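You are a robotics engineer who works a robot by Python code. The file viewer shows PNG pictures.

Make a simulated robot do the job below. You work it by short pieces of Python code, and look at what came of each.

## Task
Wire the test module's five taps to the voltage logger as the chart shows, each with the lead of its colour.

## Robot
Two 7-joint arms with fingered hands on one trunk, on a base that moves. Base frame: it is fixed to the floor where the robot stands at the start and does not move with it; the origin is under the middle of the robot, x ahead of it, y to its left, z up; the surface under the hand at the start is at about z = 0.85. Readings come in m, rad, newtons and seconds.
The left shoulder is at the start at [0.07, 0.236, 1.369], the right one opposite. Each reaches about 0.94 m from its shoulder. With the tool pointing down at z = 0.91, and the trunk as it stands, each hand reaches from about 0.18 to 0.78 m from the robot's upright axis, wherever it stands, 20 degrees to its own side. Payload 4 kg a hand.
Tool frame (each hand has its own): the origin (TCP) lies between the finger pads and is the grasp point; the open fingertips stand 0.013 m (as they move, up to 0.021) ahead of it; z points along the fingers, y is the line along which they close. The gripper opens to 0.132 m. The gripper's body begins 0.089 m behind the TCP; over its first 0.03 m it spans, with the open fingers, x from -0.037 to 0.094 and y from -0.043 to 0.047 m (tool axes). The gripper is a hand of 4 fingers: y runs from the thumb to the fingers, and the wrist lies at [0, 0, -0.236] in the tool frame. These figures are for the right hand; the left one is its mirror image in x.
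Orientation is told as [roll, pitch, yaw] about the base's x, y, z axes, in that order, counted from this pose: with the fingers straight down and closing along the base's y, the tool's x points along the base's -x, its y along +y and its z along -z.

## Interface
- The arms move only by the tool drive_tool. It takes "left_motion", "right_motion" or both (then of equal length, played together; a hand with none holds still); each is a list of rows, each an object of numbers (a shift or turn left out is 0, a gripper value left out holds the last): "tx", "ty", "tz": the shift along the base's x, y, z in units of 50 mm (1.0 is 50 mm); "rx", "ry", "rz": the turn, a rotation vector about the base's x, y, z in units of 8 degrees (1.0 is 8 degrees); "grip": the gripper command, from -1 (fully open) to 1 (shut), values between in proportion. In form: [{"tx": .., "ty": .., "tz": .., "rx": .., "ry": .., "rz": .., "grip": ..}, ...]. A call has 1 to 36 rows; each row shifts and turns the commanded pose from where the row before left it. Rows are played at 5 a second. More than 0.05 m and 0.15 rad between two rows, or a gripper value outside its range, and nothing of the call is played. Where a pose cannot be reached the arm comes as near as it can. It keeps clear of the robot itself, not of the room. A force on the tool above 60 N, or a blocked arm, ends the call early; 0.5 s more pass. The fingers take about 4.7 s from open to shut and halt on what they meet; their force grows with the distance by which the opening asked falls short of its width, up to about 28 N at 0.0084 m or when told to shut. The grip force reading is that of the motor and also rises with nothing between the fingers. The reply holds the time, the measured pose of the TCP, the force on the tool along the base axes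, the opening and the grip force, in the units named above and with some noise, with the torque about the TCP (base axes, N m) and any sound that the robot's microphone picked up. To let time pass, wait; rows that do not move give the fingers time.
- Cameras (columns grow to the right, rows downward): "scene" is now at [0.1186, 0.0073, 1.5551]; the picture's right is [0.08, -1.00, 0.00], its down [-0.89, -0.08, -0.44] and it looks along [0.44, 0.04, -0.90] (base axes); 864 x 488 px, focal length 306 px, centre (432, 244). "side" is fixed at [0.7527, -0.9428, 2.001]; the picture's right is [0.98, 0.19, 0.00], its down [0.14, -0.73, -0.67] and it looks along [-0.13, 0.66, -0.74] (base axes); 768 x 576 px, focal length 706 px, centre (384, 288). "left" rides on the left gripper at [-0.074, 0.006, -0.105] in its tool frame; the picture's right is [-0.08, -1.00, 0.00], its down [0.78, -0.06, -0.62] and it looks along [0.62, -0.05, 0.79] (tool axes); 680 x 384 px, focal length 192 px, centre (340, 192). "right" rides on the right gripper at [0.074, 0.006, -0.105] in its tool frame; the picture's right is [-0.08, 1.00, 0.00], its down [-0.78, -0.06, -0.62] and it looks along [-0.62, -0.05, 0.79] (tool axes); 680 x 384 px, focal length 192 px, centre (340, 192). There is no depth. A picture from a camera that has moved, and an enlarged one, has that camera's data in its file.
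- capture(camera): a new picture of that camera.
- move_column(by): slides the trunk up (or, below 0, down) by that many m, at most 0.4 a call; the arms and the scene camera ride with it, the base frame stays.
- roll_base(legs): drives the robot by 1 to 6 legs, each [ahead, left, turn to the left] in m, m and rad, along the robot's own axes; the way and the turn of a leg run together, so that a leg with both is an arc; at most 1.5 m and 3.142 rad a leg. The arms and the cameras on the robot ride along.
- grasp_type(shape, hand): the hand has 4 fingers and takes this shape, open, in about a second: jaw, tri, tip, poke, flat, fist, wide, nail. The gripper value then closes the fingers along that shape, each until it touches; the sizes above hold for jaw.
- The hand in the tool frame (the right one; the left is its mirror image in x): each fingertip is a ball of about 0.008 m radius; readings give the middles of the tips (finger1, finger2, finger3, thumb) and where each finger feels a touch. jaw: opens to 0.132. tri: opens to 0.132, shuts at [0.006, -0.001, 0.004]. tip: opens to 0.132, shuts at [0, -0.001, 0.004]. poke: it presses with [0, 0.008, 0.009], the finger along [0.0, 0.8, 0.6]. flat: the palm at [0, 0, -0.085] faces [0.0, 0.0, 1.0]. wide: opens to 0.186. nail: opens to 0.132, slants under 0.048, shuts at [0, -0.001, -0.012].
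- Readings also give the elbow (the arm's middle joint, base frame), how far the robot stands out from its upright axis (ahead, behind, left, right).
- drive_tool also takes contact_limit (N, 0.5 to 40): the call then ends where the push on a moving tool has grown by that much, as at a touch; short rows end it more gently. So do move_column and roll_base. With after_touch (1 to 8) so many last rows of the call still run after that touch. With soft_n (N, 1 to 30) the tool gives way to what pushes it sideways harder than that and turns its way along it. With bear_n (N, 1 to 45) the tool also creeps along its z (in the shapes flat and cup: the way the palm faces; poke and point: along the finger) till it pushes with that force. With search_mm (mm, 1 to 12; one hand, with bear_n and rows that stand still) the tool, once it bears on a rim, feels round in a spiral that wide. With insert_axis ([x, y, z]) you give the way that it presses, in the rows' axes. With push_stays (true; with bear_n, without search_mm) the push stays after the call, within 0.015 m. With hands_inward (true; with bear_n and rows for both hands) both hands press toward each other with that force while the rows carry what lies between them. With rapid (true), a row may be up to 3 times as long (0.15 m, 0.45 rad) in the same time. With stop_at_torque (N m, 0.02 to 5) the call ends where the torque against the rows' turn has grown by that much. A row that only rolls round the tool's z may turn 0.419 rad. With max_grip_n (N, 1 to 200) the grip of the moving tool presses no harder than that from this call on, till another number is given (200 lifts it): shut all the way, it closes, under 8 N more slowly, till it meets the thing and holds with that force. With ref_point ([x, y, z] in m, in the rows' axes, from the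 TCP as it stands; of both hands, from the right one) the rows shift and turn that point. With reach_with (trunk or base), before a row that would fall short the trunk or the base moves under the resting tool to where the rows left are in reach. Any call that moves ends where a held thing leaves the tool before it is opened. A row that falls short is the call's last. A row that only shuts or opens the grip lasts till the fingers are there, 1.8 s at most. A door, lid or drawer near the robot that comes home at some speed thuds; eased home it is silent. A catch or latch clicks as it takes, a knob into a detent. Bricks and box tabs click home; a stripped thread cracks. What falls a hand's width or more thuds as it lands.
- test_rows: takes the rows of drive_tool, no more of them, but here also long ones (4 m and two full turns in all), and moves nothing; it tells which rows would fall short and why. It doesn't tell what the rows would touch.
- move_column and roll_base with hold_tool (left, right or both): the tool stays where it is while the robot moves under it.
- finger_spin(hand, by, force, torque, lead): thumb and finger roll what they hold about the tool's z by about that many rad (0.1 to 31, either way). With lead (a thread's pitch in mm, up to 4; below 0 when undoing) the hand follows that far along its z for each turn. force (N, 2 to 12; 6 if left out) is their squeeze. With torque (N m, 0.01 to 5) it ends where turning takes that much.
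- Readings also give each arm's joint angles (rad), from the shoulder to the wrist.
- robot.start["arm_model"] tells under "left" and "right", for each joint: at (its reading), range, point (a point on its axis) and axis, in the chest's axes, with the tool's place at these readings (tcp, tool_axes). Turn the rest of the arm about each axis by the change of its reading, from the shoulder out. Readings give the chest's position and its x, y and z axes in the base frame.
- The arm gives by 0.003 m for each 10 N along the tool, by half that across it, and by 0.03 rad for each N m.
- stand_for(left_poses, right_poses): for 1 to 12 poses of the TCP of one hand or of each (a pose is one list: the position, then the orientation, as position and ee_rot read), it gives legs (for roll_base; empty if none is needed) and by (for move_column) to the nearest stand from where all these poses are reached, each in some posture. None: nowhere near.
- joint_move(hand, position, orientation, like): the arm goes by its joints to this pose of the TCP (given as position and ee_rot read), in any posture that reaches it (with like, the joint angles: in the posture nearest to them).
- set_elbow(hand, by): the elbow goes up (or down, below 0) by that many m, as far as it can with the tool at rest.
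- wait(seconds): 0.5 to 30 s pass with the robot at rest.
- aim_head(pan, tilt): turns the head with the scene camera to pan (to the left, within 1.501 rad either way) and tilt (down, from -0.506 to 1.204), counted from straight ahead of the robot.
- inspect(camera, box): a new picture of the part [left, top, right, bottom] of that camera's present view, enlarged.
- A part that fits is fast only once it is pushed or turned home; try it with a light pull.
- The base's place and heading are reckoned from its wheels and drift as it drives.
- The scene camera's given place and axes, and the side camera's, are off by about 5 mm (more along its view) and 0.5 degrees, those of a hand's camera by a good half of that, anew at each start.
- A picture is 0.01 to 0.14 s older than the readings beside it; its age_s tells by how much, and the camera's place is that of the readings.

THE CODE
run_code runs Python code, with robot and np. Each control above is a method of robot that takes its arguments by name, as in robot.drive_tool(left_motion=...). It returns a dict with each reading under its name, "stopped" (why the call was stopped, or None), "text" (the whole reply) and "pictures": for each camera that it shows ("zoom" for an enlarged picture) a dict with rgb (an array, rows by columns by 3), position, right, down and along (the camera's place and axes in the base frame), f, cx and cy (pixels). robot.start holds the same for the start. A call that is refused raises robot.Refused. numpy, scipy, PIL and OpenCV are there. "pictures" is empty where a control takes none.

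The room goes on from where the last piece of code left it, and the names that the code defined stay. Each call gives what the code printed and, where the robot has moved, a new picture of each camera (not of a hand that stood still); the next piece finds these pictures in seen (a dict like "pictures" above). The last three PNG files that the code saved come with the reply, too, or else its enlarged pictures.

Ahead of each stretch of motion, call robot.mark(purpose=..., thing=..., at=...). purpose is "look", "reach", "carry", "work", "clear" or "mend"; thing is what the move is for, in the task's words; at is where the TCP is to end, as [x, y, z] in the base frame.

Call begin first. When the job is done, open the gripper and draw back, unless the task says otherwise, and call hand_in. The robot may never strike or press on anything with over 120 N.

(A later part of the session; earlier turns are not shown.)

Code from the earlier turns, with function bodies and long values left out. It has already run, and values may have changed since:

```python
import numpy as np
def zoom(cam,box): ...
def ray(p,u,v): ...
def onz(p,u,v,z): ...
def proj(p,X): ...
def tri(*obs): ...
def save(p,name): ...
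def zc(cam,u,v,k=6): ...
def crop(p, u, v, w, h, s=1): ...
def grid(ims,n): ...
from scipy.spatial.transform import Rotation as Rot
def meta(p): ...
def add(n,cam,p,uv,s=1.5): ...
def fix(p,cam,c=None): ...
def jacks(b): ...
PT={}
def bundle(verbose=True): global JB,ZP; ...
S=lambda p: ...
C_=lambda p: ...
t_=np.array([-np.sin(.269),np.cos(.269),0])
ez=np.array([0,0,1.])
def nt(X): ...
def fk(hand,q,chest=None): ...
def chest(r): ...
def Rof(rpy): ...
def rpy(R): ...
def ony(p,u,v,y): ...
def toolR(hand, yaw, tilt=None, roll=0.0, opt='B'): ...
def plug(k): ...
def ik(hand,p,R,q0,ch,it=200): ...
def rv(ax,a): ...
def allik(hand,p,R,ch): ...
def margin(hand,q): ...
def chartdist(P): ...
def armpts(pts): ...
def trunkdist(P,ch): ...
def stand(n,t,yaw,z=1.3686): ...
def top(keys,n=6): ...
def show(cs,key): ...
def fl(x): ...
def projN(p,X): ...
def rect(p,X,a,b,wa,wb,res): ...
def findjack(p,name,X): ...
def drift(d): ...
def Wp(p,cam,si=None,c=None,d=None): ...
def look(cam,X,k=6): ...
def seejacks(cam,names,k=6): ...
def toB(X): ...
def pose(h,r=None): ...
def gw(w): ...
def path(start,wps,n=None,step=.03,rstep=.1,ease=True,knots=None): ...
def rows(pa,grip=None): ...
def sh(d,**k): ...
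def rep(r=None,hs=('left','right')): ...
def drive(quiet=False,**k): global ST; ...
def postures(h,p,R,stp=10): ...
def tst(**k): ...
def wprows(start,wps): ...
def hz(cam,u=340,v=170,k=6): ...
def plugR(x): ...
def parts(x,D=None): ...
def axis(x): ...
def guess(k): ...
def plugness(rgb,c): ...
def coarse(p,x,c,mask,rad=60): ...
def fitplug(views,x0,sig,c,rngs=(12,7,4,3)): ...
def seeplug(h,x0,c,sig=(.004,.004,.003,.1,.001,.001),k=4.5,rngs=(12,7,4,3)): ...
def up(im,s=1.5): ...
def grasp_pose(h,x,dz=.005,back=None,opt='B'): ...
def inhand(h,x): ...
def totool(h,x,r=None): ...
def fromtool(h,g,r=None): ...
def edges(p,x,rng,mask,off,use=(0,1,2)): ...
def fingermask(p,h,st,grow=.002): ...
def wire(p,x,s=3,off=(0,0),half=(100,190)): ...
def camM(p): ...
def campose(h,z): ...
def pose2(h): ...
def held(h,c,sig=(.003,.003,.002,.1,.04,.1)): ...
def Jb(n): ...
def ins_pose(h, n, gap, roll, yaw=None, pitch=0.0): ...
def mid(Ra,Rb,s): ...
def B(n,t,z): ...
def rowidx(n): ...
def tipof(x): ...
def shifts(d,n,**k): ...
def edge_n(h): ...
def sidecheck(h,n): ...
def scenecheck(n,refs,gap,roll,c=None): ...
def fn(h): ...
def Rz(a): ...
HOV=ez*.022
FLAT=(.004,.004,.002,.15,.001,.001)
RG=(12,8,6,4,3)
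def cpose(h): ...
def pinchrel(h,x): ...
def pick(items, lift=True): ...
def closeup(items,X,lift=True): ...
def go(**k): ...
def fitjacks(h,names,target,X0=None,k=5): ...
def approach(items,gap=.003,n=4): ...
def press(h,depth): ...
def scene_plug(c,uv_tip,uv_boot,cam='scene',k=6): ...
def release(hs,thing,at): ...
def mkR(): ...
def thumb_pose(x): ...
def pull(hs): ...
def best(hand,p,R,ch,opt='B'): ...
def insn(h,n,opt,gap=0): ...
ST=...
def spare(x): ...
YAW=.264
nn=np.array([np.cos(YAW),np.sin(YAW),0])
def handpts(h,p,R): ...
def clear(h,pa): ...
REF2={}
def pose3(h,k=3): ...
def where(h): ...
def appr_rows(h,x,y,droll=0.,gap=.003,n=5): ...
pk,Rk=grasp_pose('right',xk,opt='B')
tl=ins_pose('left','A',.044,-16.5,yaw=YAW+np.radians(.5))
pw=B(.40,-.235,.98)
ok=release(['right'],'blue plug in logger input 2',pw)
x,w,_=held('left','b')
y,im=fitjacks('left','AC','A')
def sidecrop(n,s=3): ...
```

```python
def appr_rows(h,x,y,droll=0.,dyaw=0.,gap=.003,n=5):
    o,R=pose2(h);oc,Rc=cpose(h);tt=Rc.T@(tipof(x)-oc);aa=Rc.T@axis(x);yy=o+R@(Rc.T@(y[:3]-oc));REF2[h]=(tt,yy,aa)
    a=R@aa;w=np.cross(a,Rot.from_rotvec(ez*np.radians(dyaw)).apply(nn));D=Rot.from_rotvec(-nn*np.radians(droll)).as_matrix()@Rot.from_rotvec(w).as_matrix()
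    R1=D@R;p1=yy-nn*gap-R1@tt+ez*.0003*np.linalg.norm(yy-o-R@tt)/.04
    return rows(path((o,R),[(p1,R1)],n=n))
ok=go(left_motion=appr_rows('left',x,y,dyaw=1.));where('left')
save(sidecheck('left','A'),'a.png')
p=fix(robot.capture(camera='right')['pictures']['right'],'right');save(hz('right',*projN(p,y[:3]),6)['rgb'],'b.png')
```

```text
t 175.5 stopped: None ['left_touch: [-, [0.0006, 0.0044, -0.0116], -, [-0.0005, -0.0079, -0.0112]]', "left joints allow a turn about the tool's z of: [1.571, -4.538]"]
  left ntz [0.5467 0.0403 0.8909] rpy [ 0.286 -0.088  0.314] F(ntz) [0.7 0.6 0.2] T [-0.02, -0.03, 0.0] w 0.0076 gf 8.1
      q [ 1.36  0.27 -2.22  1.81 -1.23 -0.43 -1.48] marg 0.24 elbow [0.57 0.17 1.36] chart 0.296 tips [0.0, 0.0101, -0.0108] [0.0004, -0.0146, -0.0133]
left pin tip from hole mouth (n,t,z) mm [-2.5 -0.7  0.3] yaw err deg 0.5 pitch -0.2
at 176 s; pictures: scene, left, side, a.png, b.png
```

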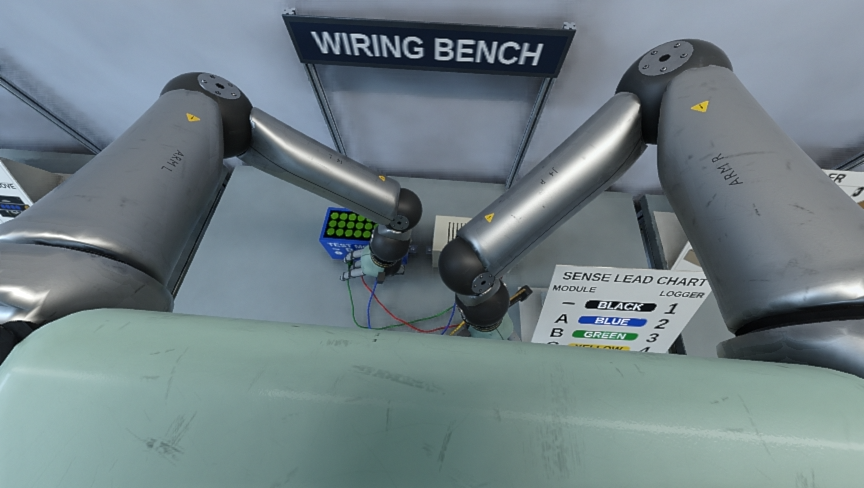

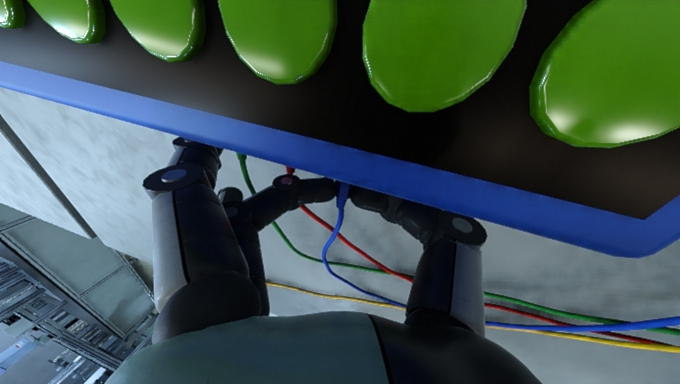

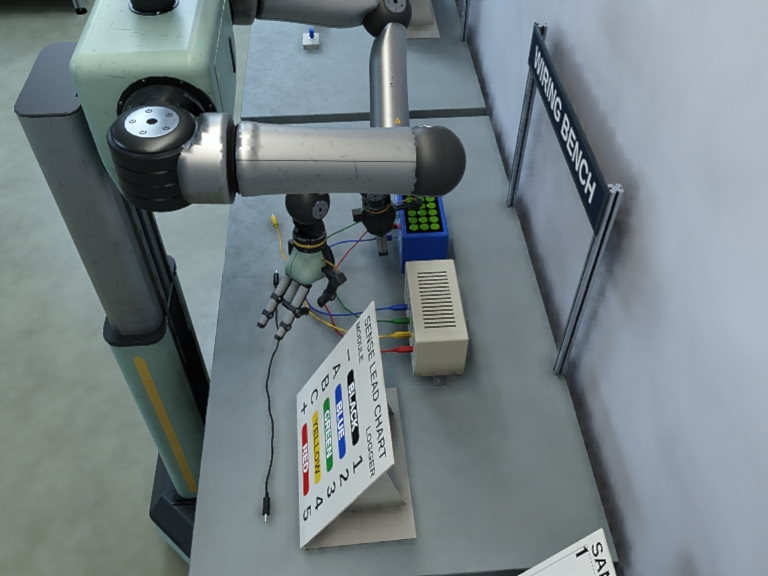

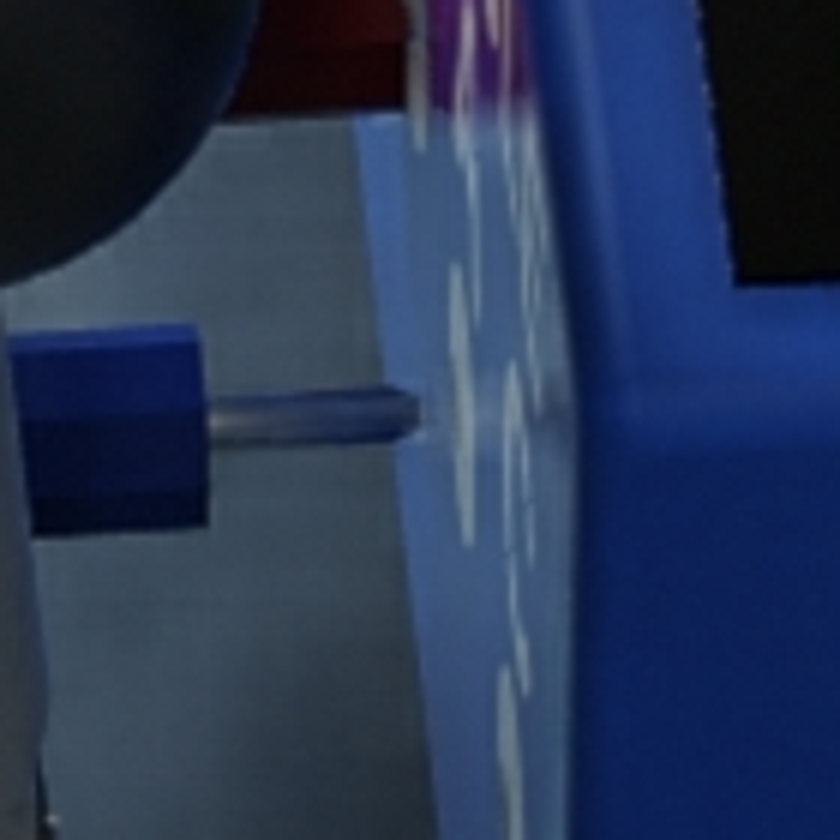

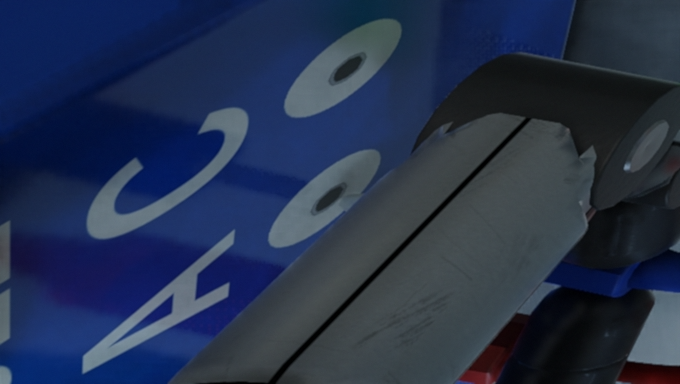

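```python
robot.mark(purpose='work',thing='blue plug into tap A',at=fl(pose('left')[0]+nn*.017))
drive(left_motion=[sh(t_*.0005+nn*.0005)]+[sh(nn*.0013)]*4,contact_limit=5.5);d=where('left')
ims=[sidecrop('A')]
if ST['stopped'] is None and abs(fn('left'))<2.5 and d@nn>.002:
    s=press('left',d@nn);print('snap',s);ims.append(sidecrop('A'))
save(grid(ims,2),'a.png')
```

```text
t 177.5 stopped: None ['left_touch: [[-0.0216, 0.071, 0.0066], [0.0, 0.0036, -0.0114], -, [0.0006, -0.0078, -0.0126]]', "left joints allow a turn about the tool's z of: [1.571, -4.538]"]
  left ntz [0.5523 0.0413 0.8897] rpy [ 0.286 -0.088  0.314] F(ntz) [-0.9  0.2  0.5] T [0.03, 0.0, 0.01] w 0.0076 gf 7.8
      q [ 1.36  0.28 -2.22  1.79 -1.22 -0.43 -1.5 ] marg 0.25 elbow [0.57 0.18 1.36] chart 0.299 tips [0.0, 0.0101, -0.0108] [0.0004, -0.0146, -0.0133]
left pin tip from hole mouth (n,t,z) mm [ 3.4  0.1 -1.7] yaw err deg 0.5 pitch -0.1
t 179.8 stopped: None ['left_mean force: [-11.36, -2.8, 1.83]', 'left_touch: [[-0.0263, 0.0756, 0.006], [-0.0003, 0.0044, -0.0105], -, [-0.0005, -0.0069, -0.0116]]', 'right_mean force: [0.0, 0.1, -0.14]', "left joints allow a turn about the tool's z of: [1.571, -4.538]", 'heard: snap']
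  left ntz [0.5631 0.041  0.8906] rpy [ 0.286 -0.086  0.314] F(ntz) [-10.3   1.2   1.5] T [0.04, -0.11, 0.03] w 0.006 gf 13.2
      q [ 1.37  0.27 -2.22  1.75 -1.21 -0.4  -1.54] marg 0.26 elbow [0.56 0.17 1.36] chart 0.3 tips [0.0, 0.0101, -0.0108] [-0.0009, -0.0137, -0.0126]
left pin tip from hole mouth (n,t,z) mm [14.  -0.4 -1.1] yaw err deg 0.4 pitch -0.3
snap True
at 180 s; pictures: scene, left, side, a.png
```

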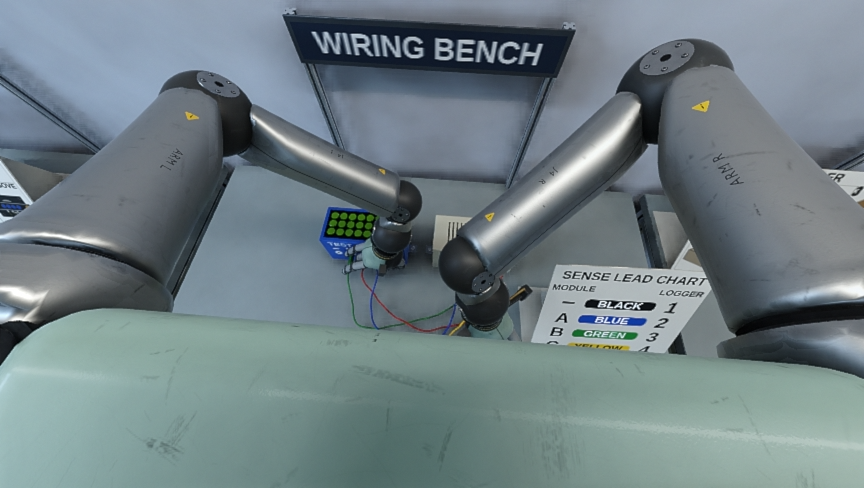

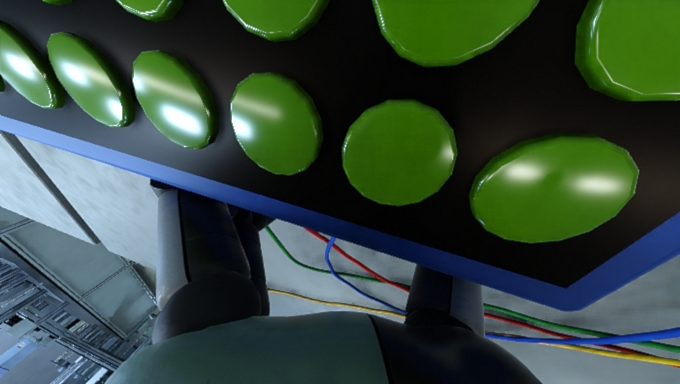

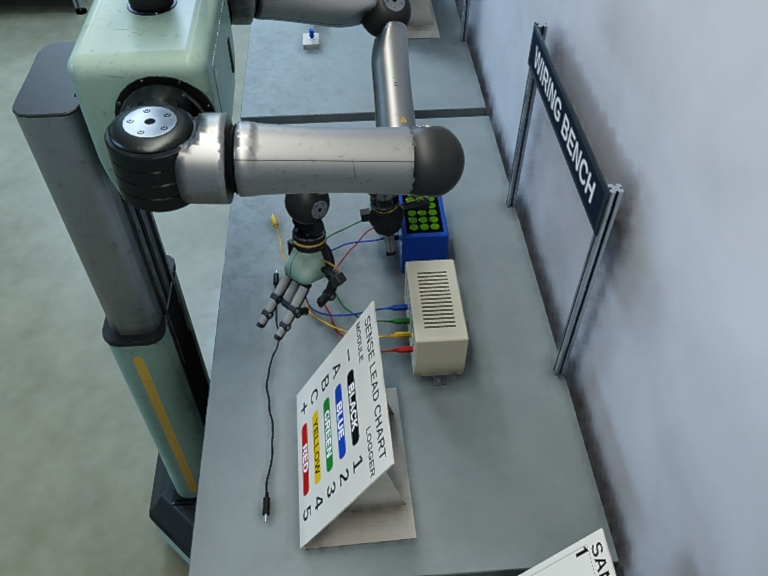

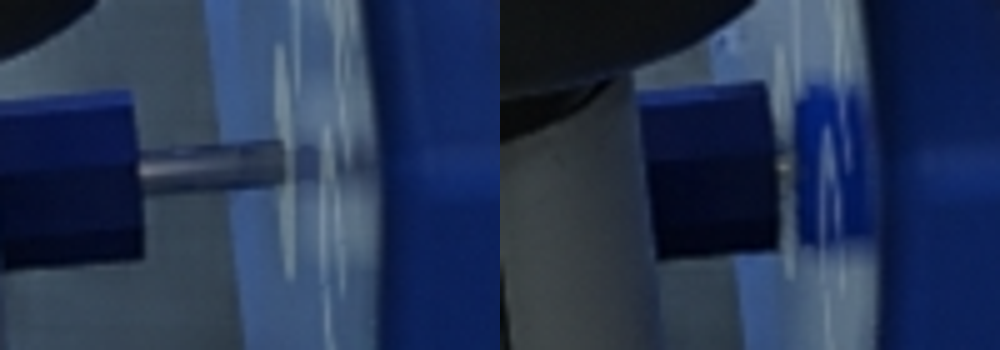

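```python
drive(left_motion=[sh(nn*.001)]*2+[{},{}],contact_limit=8);where('left');ims.append(sidecrop('A'))
save(grid(ims[1:],2),'a.png')
```

```text
t 180.8 stopped: None ['left_mean force: [-13.28, -2.77, 1.52]', 'left_touch: [[-0.028, 0.0749, 0.0029], [-0.0005, 0.0054, -0.0113], -, [0.0001, -0.0071, -0.0122]]', 'right_mean force: [-0.28, 0.16, -0.21]', "left joints allow a turn about the tool's z of: [1.571, -4.538]"]
  left ntz [0.5643 0.0393 0.89  ] rpy [ 0.286 -0.086  0.319] F(ntz) [-13.5   0.7   2.3] T [0.1, -0.24, 0.14] w 0.006 gf 14.2
      q [ 1.37  0.27 -2.21  1.75 -1.21 -0.4  -1.54] marg 0.26 elbow [0.56 0.17 1.36] chart 0.3 tips [0.0, 0.0101, -0.0108] [-0.0009, -0.0137, -0.0126]
left pin tip from hole mouth (n,t,z) mm [15.1 -0.8 -1.5] yaw err deg 0.7 pitch -0.2
at 181 s; pictures: scene, side, a.png
```

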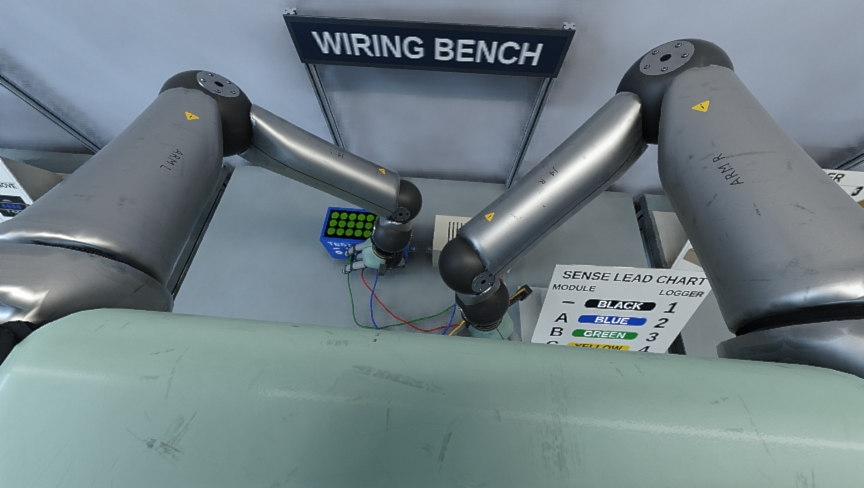

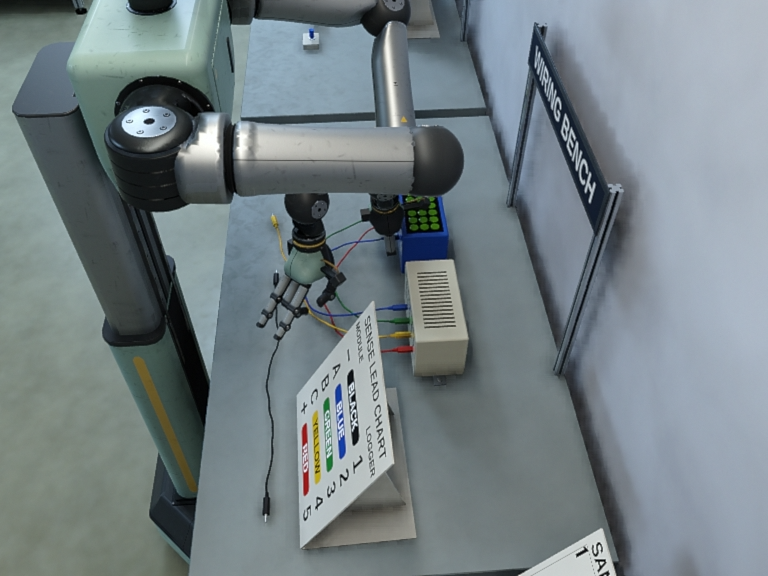

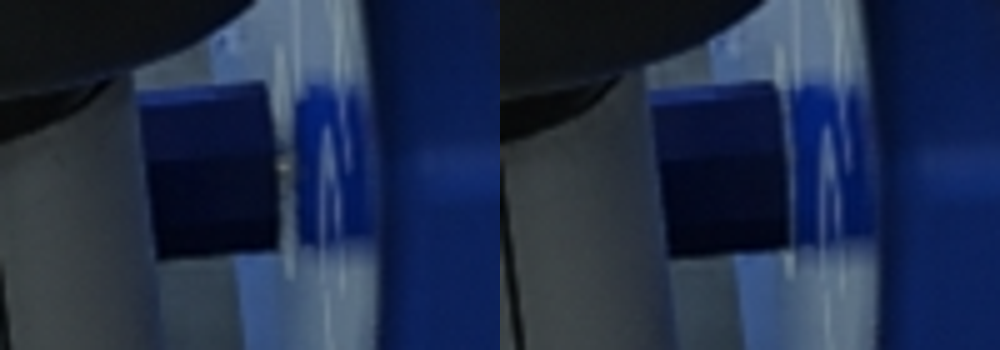

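```python
drive(left_motion=[sh(-nn*.0095/3)]*3+[{},{}]);where('left');ims.append(sidecrop('A'))
save(grid(ims[2:],2),'a.png')
```

```text
t 181.9 stopped: None ['left_mean force: [1.53, -0.56, 0.68]', 'left_touch: [-, [-0.0002, 0.0052, -0.011], -, [-0.0001, -0.0063, -0.0122]]', 'right_mean force: [0.1, 0.02, 0.25]', "left joints allow a turn about the tool's z of: [1.571, -4.538]"]
  left ntz [0.5636 0.0426 0.8913] rpy [ 0.286 -0.088  0.317] F(ntz) [ 3.  -0.7  0. ] T [0.02, 0.03, -0.02] w 0.0059 gf 13.7
      q [ 1.37  0.28 -2.22  1.77 -1.22 -0.42 -1.52] marg 0.25 elbow [0.57 0.17 1.36] chart 0.301 tips [0.0, 0.0101, -0.0108] [-0.0009, -0.0137, -0.0126]
left pin tip from hole mouth (n,t,z) mm [14.   1.1 -0.4] yaw err deg 0.6 pitch -0.1
at 182 s; pictures: scene, side, a.png
```

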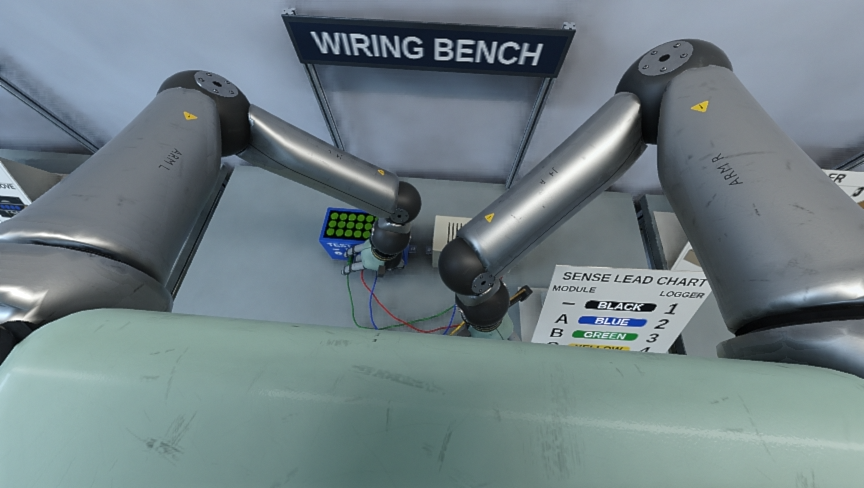

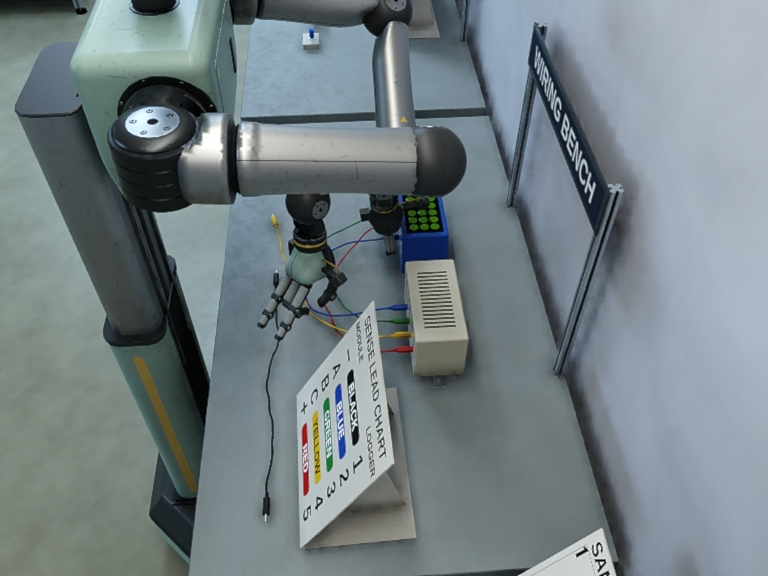

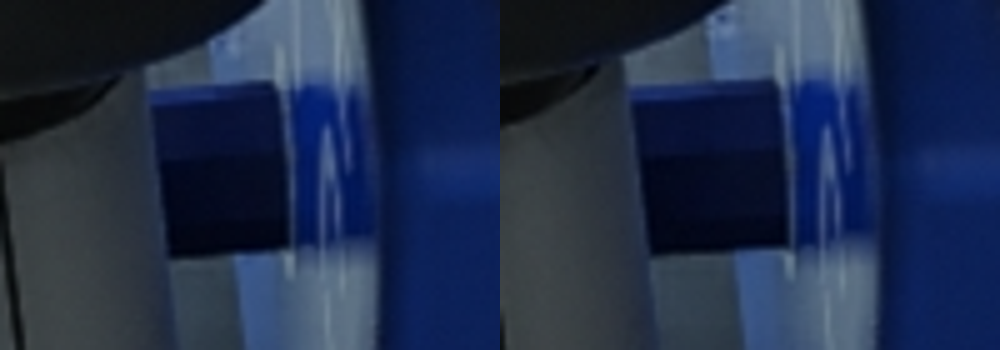

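```python
drive(left_motion=[sh(-nn*.0022),{},{}]);where('left');ims.append(sidecrop('A'))
save(grid(ims[3:],2),'a.png')
```

```text
t 182.6 stopped: None ['left_mean force: [5.32, 0.62, 0.6]', 'left_touch: [-, [0.0002, 0.0048, -0.0114], -, [0.0, -0.0068, -0.0121]]', 'right_mean force: [0.24, 0.42, -0.13]', "left joints allow a turn about the tool's z of: [1.571, -4.538]"]
  left ntz [0.5633 0.0426 0.8911] rpy [ 0.286 -0.088  0.317] F(ntz) [ 5.3 -0.7  0.5] T [0.0, 0.06, 0.0] w 0.0059 gf 14.0
      q [ 1.37  0.28 -2.22  1.77 -1.22 -0.42 -1.52] marg 0.25 elbow [0.57 0.17 1.36] chart 0.301 tips [0.0, 0.0101, -0.0108] [-0.0009, -0.0137, -0.0126]
left pin tip from hole mouth (n,t,z) mm [13.7  1.1 -0.6] yaw err deg 0.6 pitch -0.1
at 183 s; pictures: scene, side, a.png
```

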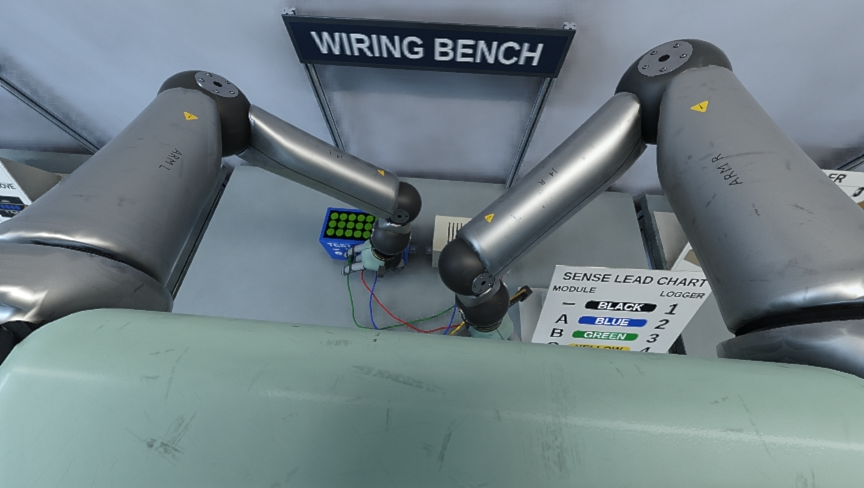

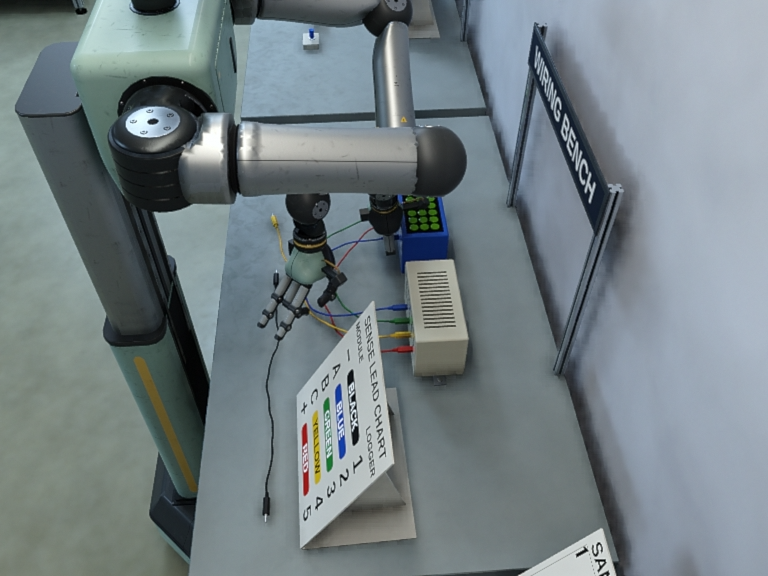

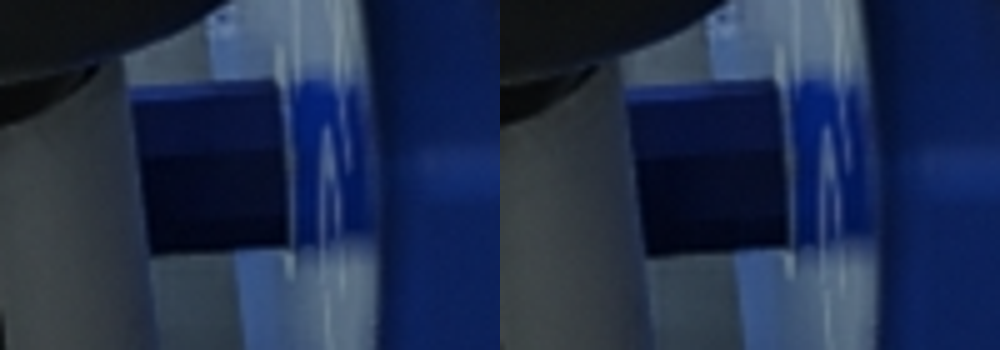

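```python
xy,w=scene_plug('y',(270.5,210),(277,227),'side');save(w,'a.png');print(nt(guess('yL')[:3]))
py,Ry=grasp_pose('left',xy,opt='B');print(nt(py),np.round(np.array([nt(Ry[:,i]) for i in range(3)]),2))
o,R=cpose('left');p1=o-R[:,2]*.023-nn*.005
pl=path((o,R),[(p1,R),(B(.51,.04,.95),R),(B(.38,.12,.945),mid(R,Ry,.6)),(py+HOV,Ry)],n=24,knots=[0,.09,.22,.62,1])
tst(left_motion=rows(pl)+[sh(-HOV)])
```

```text
side y front [0.2996 0.1718 0.854 ] yaw 118.97573535726912 (0.46, [42])
[0.2924 0.1862 0.854 ]
[0.3029 0.1475 0.8473] [[ 0.32 -0.95 -0.07]
 [-0.95 -0.32  0.03]
 [-0.06  0.06 -1.  ]]
every row is in reach
left fingertips at the last pose, as now bent (base frame): [[0.171, 0.198, 0.849], [0.242, 0.217, 0.859], [0.197, 0.16, 0.847], [0.261, 0.23, 0.86]]
at 183 s; pictures: scene, side, a.png
```

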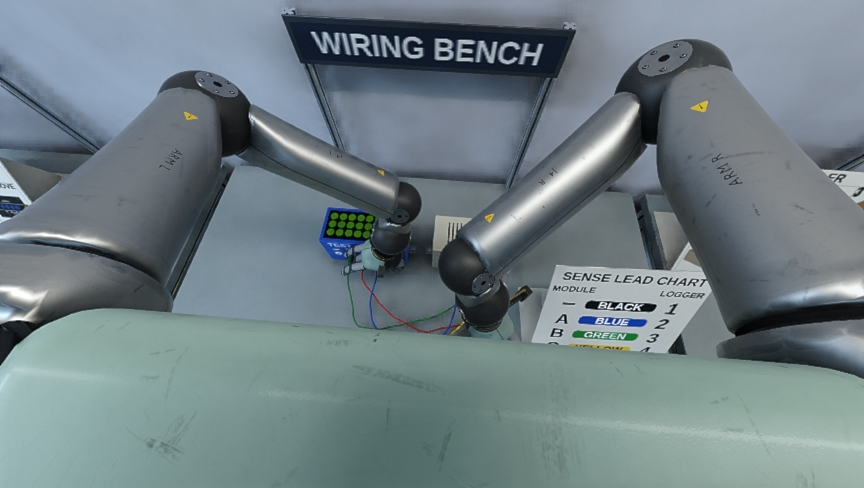

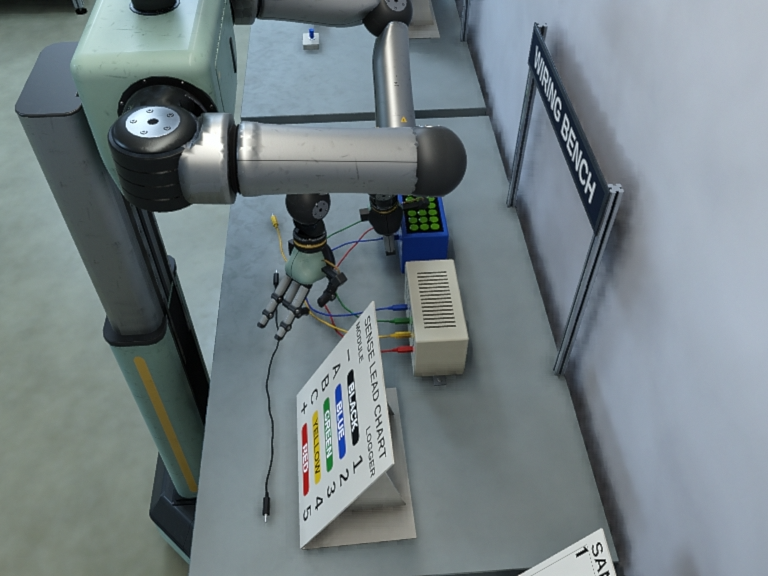

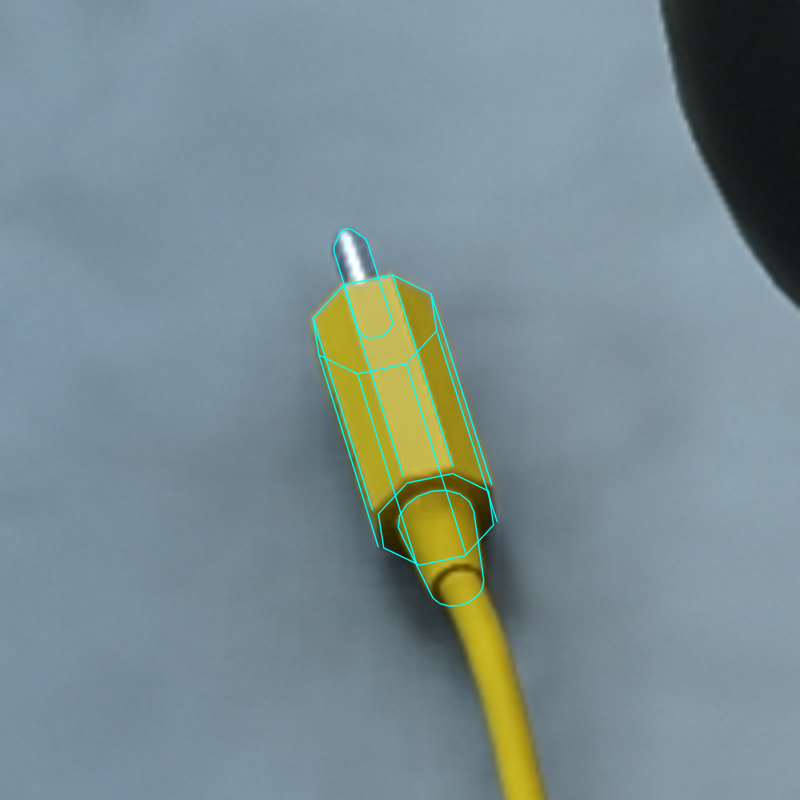

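```python
ok=release(['left'],'blue plug in tap A',B(.51,.04,.95));print(ok)
if ok:
    o,R=cpose('left');p1=o-R[:,2]*.023-nn*.005
    pl=path((o,R),[(p1,R),(B(.51,.04,.95),R),(B(.38,.12,.945),mid(R,Ry,.6)),(py+HOV,Ry)],n=24,knots=[0,.07,.19,.62,1]);rl=rows(pl)
    if go(left_motion=rl[:6],quiet=True):
        robot.mark(purpose='reach',thing='free plug of the yellow lead',at=fl(py))
        if go(left_motion=rl[6:]):
            xy,_,z=seeplug('left',xy,'y',FLAT,4,RG);save(wire(z,xy,2),'a.png')
```

```text
t 184.5 stopped: None ['left_mean force: [0.02, -0.05, -0.05]', 'right_mean force: [0.16, 0.42, -0.15]', "left joints allow a turn about the tool's z of: [1.571, -4.538]"]
  left ntz [0.5616 0.0414 0.8911] rpy [ 0.286 -0.086  0.317] F(ntz) [-0.1  0.1 -0.3] T [0.04, 0.01, -0.01] w 0.0229 gf 0.0
      q [ 1.37  0.28 -2.22  1.77 -1.22 -0.42 -1.52] marg 0.25 elbow [0.56 0.17 1.36] chart 0.301 tips [0.0006, 0.0199, -0.0103] [-0.0005, -0.021, -0.0123]
True
t 190.3 stopped: None ["left joints allow a turn about the tool's z of: [2.793, -3.491]"]
  left ntz [0.3023 0.1506 0.8694] rpy [ 0.043 -0.067  2.164] F(ntz) [0.5 0.9 0.5] T [0.01, -0.02, 0.03] w 0.0228 gf 0.2
      q [ 0.87  1.1  -2.14  2.26 -0.72 -0.91 -0.39] marg 0.25 elbow [0.36 0.4  1.32] chart 0.503 tips [0.0006, 0.0199, -0.0103] [-0.0005, -0.021, -0.0123]
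left front ntz [0.2974 0.1737 0.8543] ypr deg [118.9  -0.    0. ] d mm [-2.2  1.9  0.3] (0.24, [155])
at 190 s; pictures: scene, left, side, a.png
```

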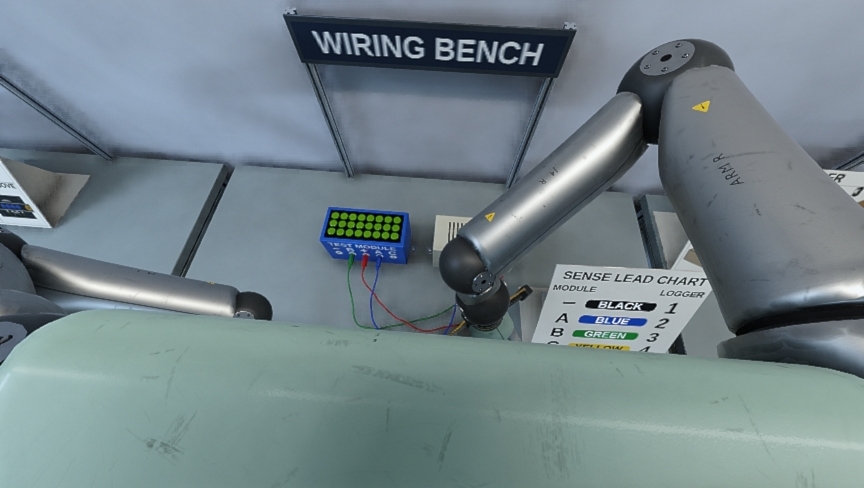

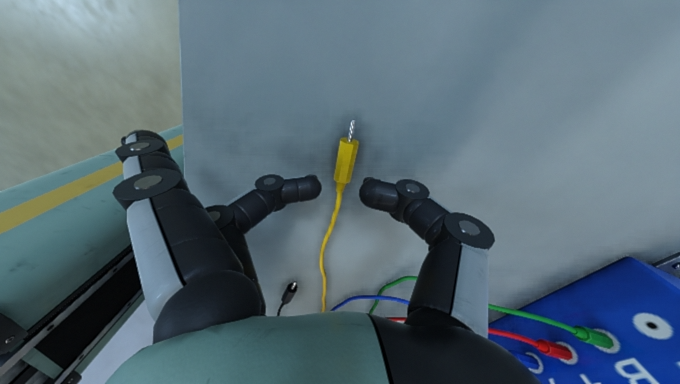

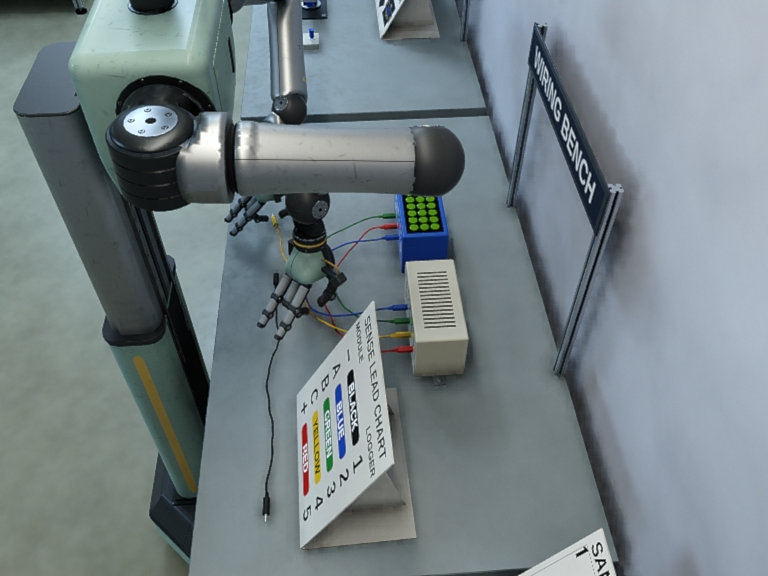

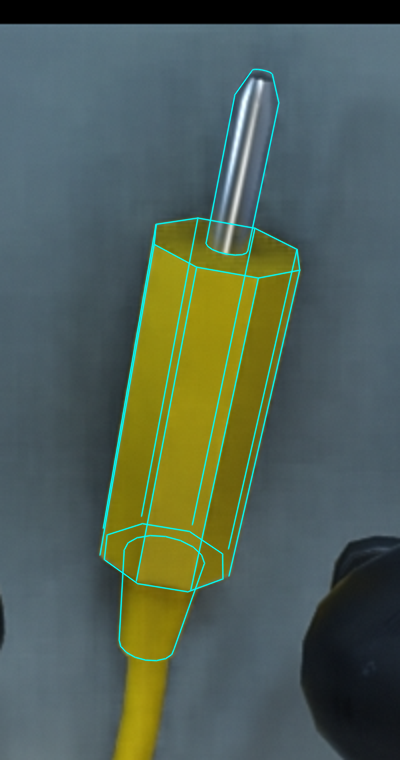

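```python
NEXT=dict(purpose='carry',thing='yellow lead to tap C',at=fl(B(.504,.004,.89)))
X=pick({'left':(xy,'y','B')})
```

```text
t 191.4 stopped: None ["left joints allow a turn about the tool's z of: [2.618, -3.665]"]
  left ntz [0.3006 0.1487 0.8498] rpy [ 0.043 -0.067  2.164] F(ntz) [-0.4 -0.5 -0.5] T [0.0, 0.03, -0.02] w 0.0228 gf 0.1
      q [ 0.84  1.07 -2.14  2.2  -0.65 -0.9  -0.44] marg 0.32 elbow [0.36 0.4  1.31] chart 0.498 tips [0.0006, 0.0199, -0.0103] [-0.0005, -0.021, -0.0123]
t 192.6 stopped: None ['left_mean force: [0.14, 0.44, 2.11]', 'left_touch: [-, -, -, [0.0011, -0.0213, -0.0039]]', 'right_mean force: [-0.02, 0.15, -0.22]', "left joints allow a turn about the tool's z of: [2.618, -3.665]"]
  left ntz [0.3009 0.1486 0.8467] rpy [ 0.039 -0.065  2.168] F(ntz) [-0.1  0.2  3. ] T [0.03, -0.08, 0.02] w 0.0237 gf 0.2
      q [ 0.83  1.07 -2.14  2.19 -0.64 -0.9  -0.45] marg 0.32 elbow [0.36 0.4  1.31] chart 0.498 tips [-0.0005, 0.0192, -0.0115] [-0.0006, -0.0216, -0.0132]
left front ntz [0.2963 0.1734 0.8538] ypr deg [119.  -0.   0.] d mm [-1.2 -0.3 -0.5] (0.24, [170])
left pinch in plug mm [-25.9  -1.    4.5]
t 194.7 stopped: None ['left_touch: [[-0.0226, 0.0909, 0.0036], [0.0002, 0.0055, -0.0109], [0.0227, 0.0948, 0.0009], [0.0, -0.009, -0.01]]', "left joints allow a turn about the tool's z of: [2.618, -3.665]"]
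  left ntz [0.2999 0.148  0.8475] rpy [ 0.055 -0.069  2.163] F(ntz) [-0.7 -0.8  6.3] T [-0.27, 0.36, 0.05] w 0.0072 gf 7.9
      q [ 0.84  1.06 -2.14  2.19 -0.66 -0.89 -0.44] marg 0.32 elbow [0.36 0.39 1.31] chart 0.497 tips [0.0002, 0.0104, -0.0113] [-0.0002, -0.0151, -0.0132]
left front ntz [0.294  0.1706 0.853 ] ypr deg [120.    0.1   1.6] d mm [-2.2 -2.8 -0.8] (0.24, [134])
left pinch in plug mm [-25.8  -1.2   4.3]
left front ntz [0.294  0.1707 0.853 ] ypr deg [120.    0.2   1.5] d mm [-0.  0.  0.] (0.24, [135])
   in tool: front [-0.0255 -0.0027 -0.0058] axis [-0.9955 -0.0703  0.0628] pinch in plug mm [-25.8  -1.2   4.3]
t 195.8 stopped: None ['left_touch: [-, [0.0005, 0.0046, -0.0112], -, [-0.0001, -0.008, -0.011]]', "left joints allow a turn about the tool's z of: [2.793, -3.491]"]
  left ntz [0.3008 0.1498 0.8683] rpy [ 0.038 -0.073  2.164] F(ntz) [ 0.1  0.1 -0.5] T [-0.01, 0.01, -0.03] w 0.0069 gf 7.8
      q [ 0.86  1.09 -2.12  2.26 -0.73 -0.92 -0.38] marg 0.26 elbow [0.36 0.4  1.32] chart 0.501 tips [0.0002, 0.0104, -0.0113] [-0.0002, -0.0151, -0.0132]
left front ntz [0.2962 0.1734 0.8737] ypr deg [120.4  -0.1   2. ] d mm [ 0.2 -0.3 -1.2] (0.26, [140])
   in tool: front [-0.0251 -0.0028 -0.0047] axis [-0.9952 -0.0662  0.0725] pinch in plug mm [-25.5  -0.9   5.3]
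at 196 s; pictures: scene, left, side, a.png
```

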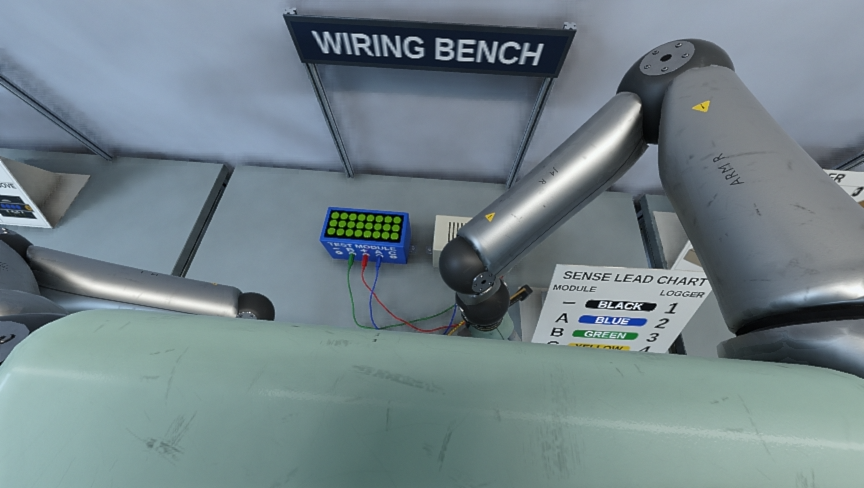

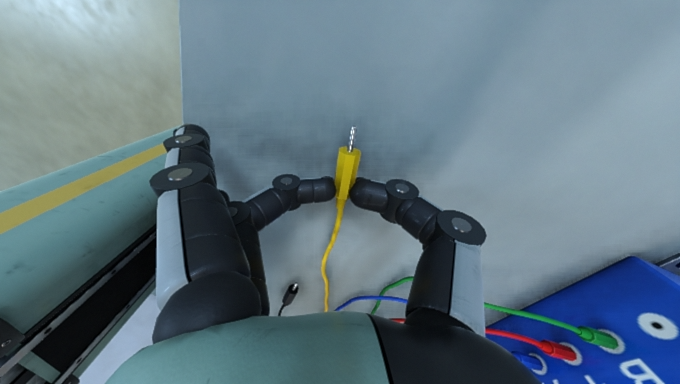

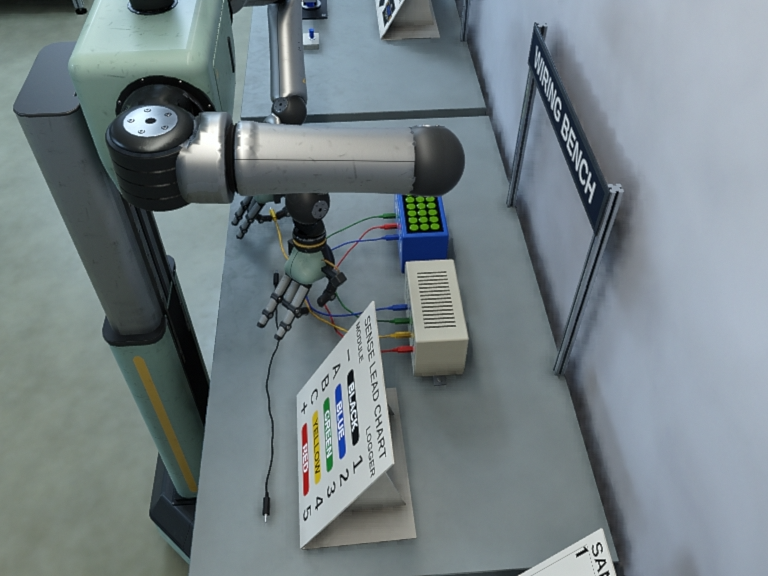

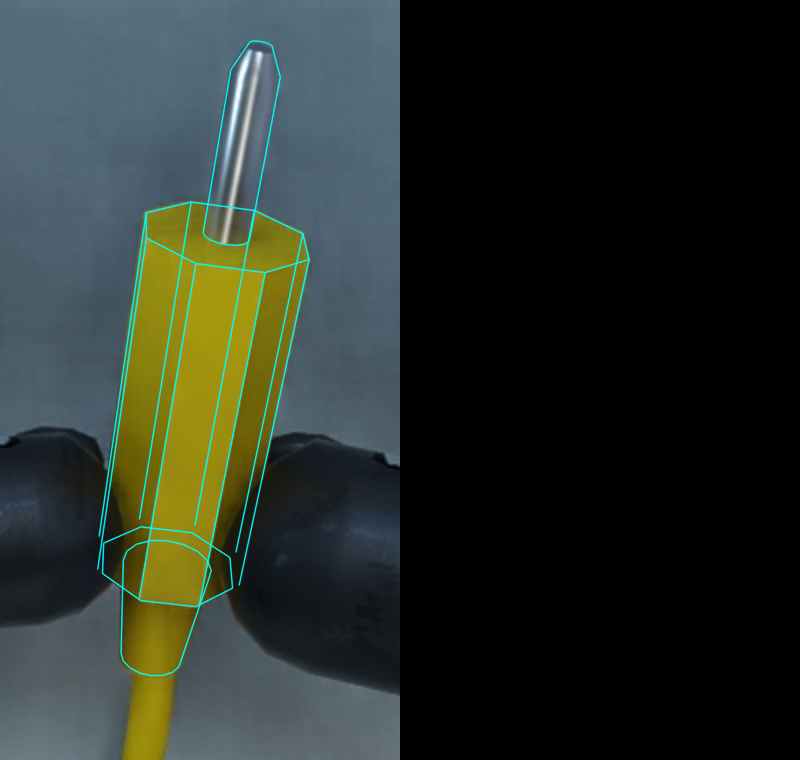

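```python
tl=ins_pose('left','C',.050,-18,yaw=YAW+np.radians(1));sl=cpose('left')
pl=path(sl,[(B(.35,.115,.925),mid(sl[1],tl[1],.3)),(B(.47,.015,.93),mid(sl[1],tl[1],.88)),tl],n=20,knots=[0,.3,.82,1])
if go(left_motion=rows(pl)):
    x,w,_=held('left','y');y,im=fitjacks('left','C','C')
    print('plug yaw,pitch',x[3:],'tip',nt(tipof(x)),'d',nt(y[:3]-tipof(x)))
    save(w,'a.png');save(im,'b.png')
```

```text
t 200.5 stopped: None ['left_touch: [-, [-0.0002, 0.0039, -0.01], -, [0.0005, -0.008, -0.0114]]', "left joints allow a turn about the tool's z of: [1.92, -4.189]"]
  left ntz [0.4983 0.003  0.8924] rpy [ 0.312 -0.089  0.319] F(ntz) [-1.3  0.8  0. ] T [0.01, 0.01, 0.0] w 0.007 gf 8.3
      q [ 1.38  0.07 -2.3   1.86 -1.24 -0.39 -1.22] marg 0.23 elbow [0.57 0.11 1.36] chart 0.242 tips [0.0002, 0.0104, -0.0113] [-0.0002, -0.0151, -0.0132]
left front ntz [ 0.5238 -0.0024  0.8969] ypr deg [16.  -0.1 17.1] d mm [0.2 0.  0.8] (0.26, [137])
   in tool: front [-0.0253 -0.0026 -0.0054] axis [-0.9952 -0.0644  0.0743] pinch in plug mm [-25.7  -1.2   4.5]
left jack C ntz [0.5821 0.0068 0.8993] yaw 0.2676 bias 0.38 res 1.12 [41]
plug yaw,pitch [ 0.2801 -0.002   0.2991] tip [ 0.5378 -0.0022  0.8968] d [0.0444 0.009  0.0025]
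at 201 s; pictures: scene, left, side, a.png, b.png
```

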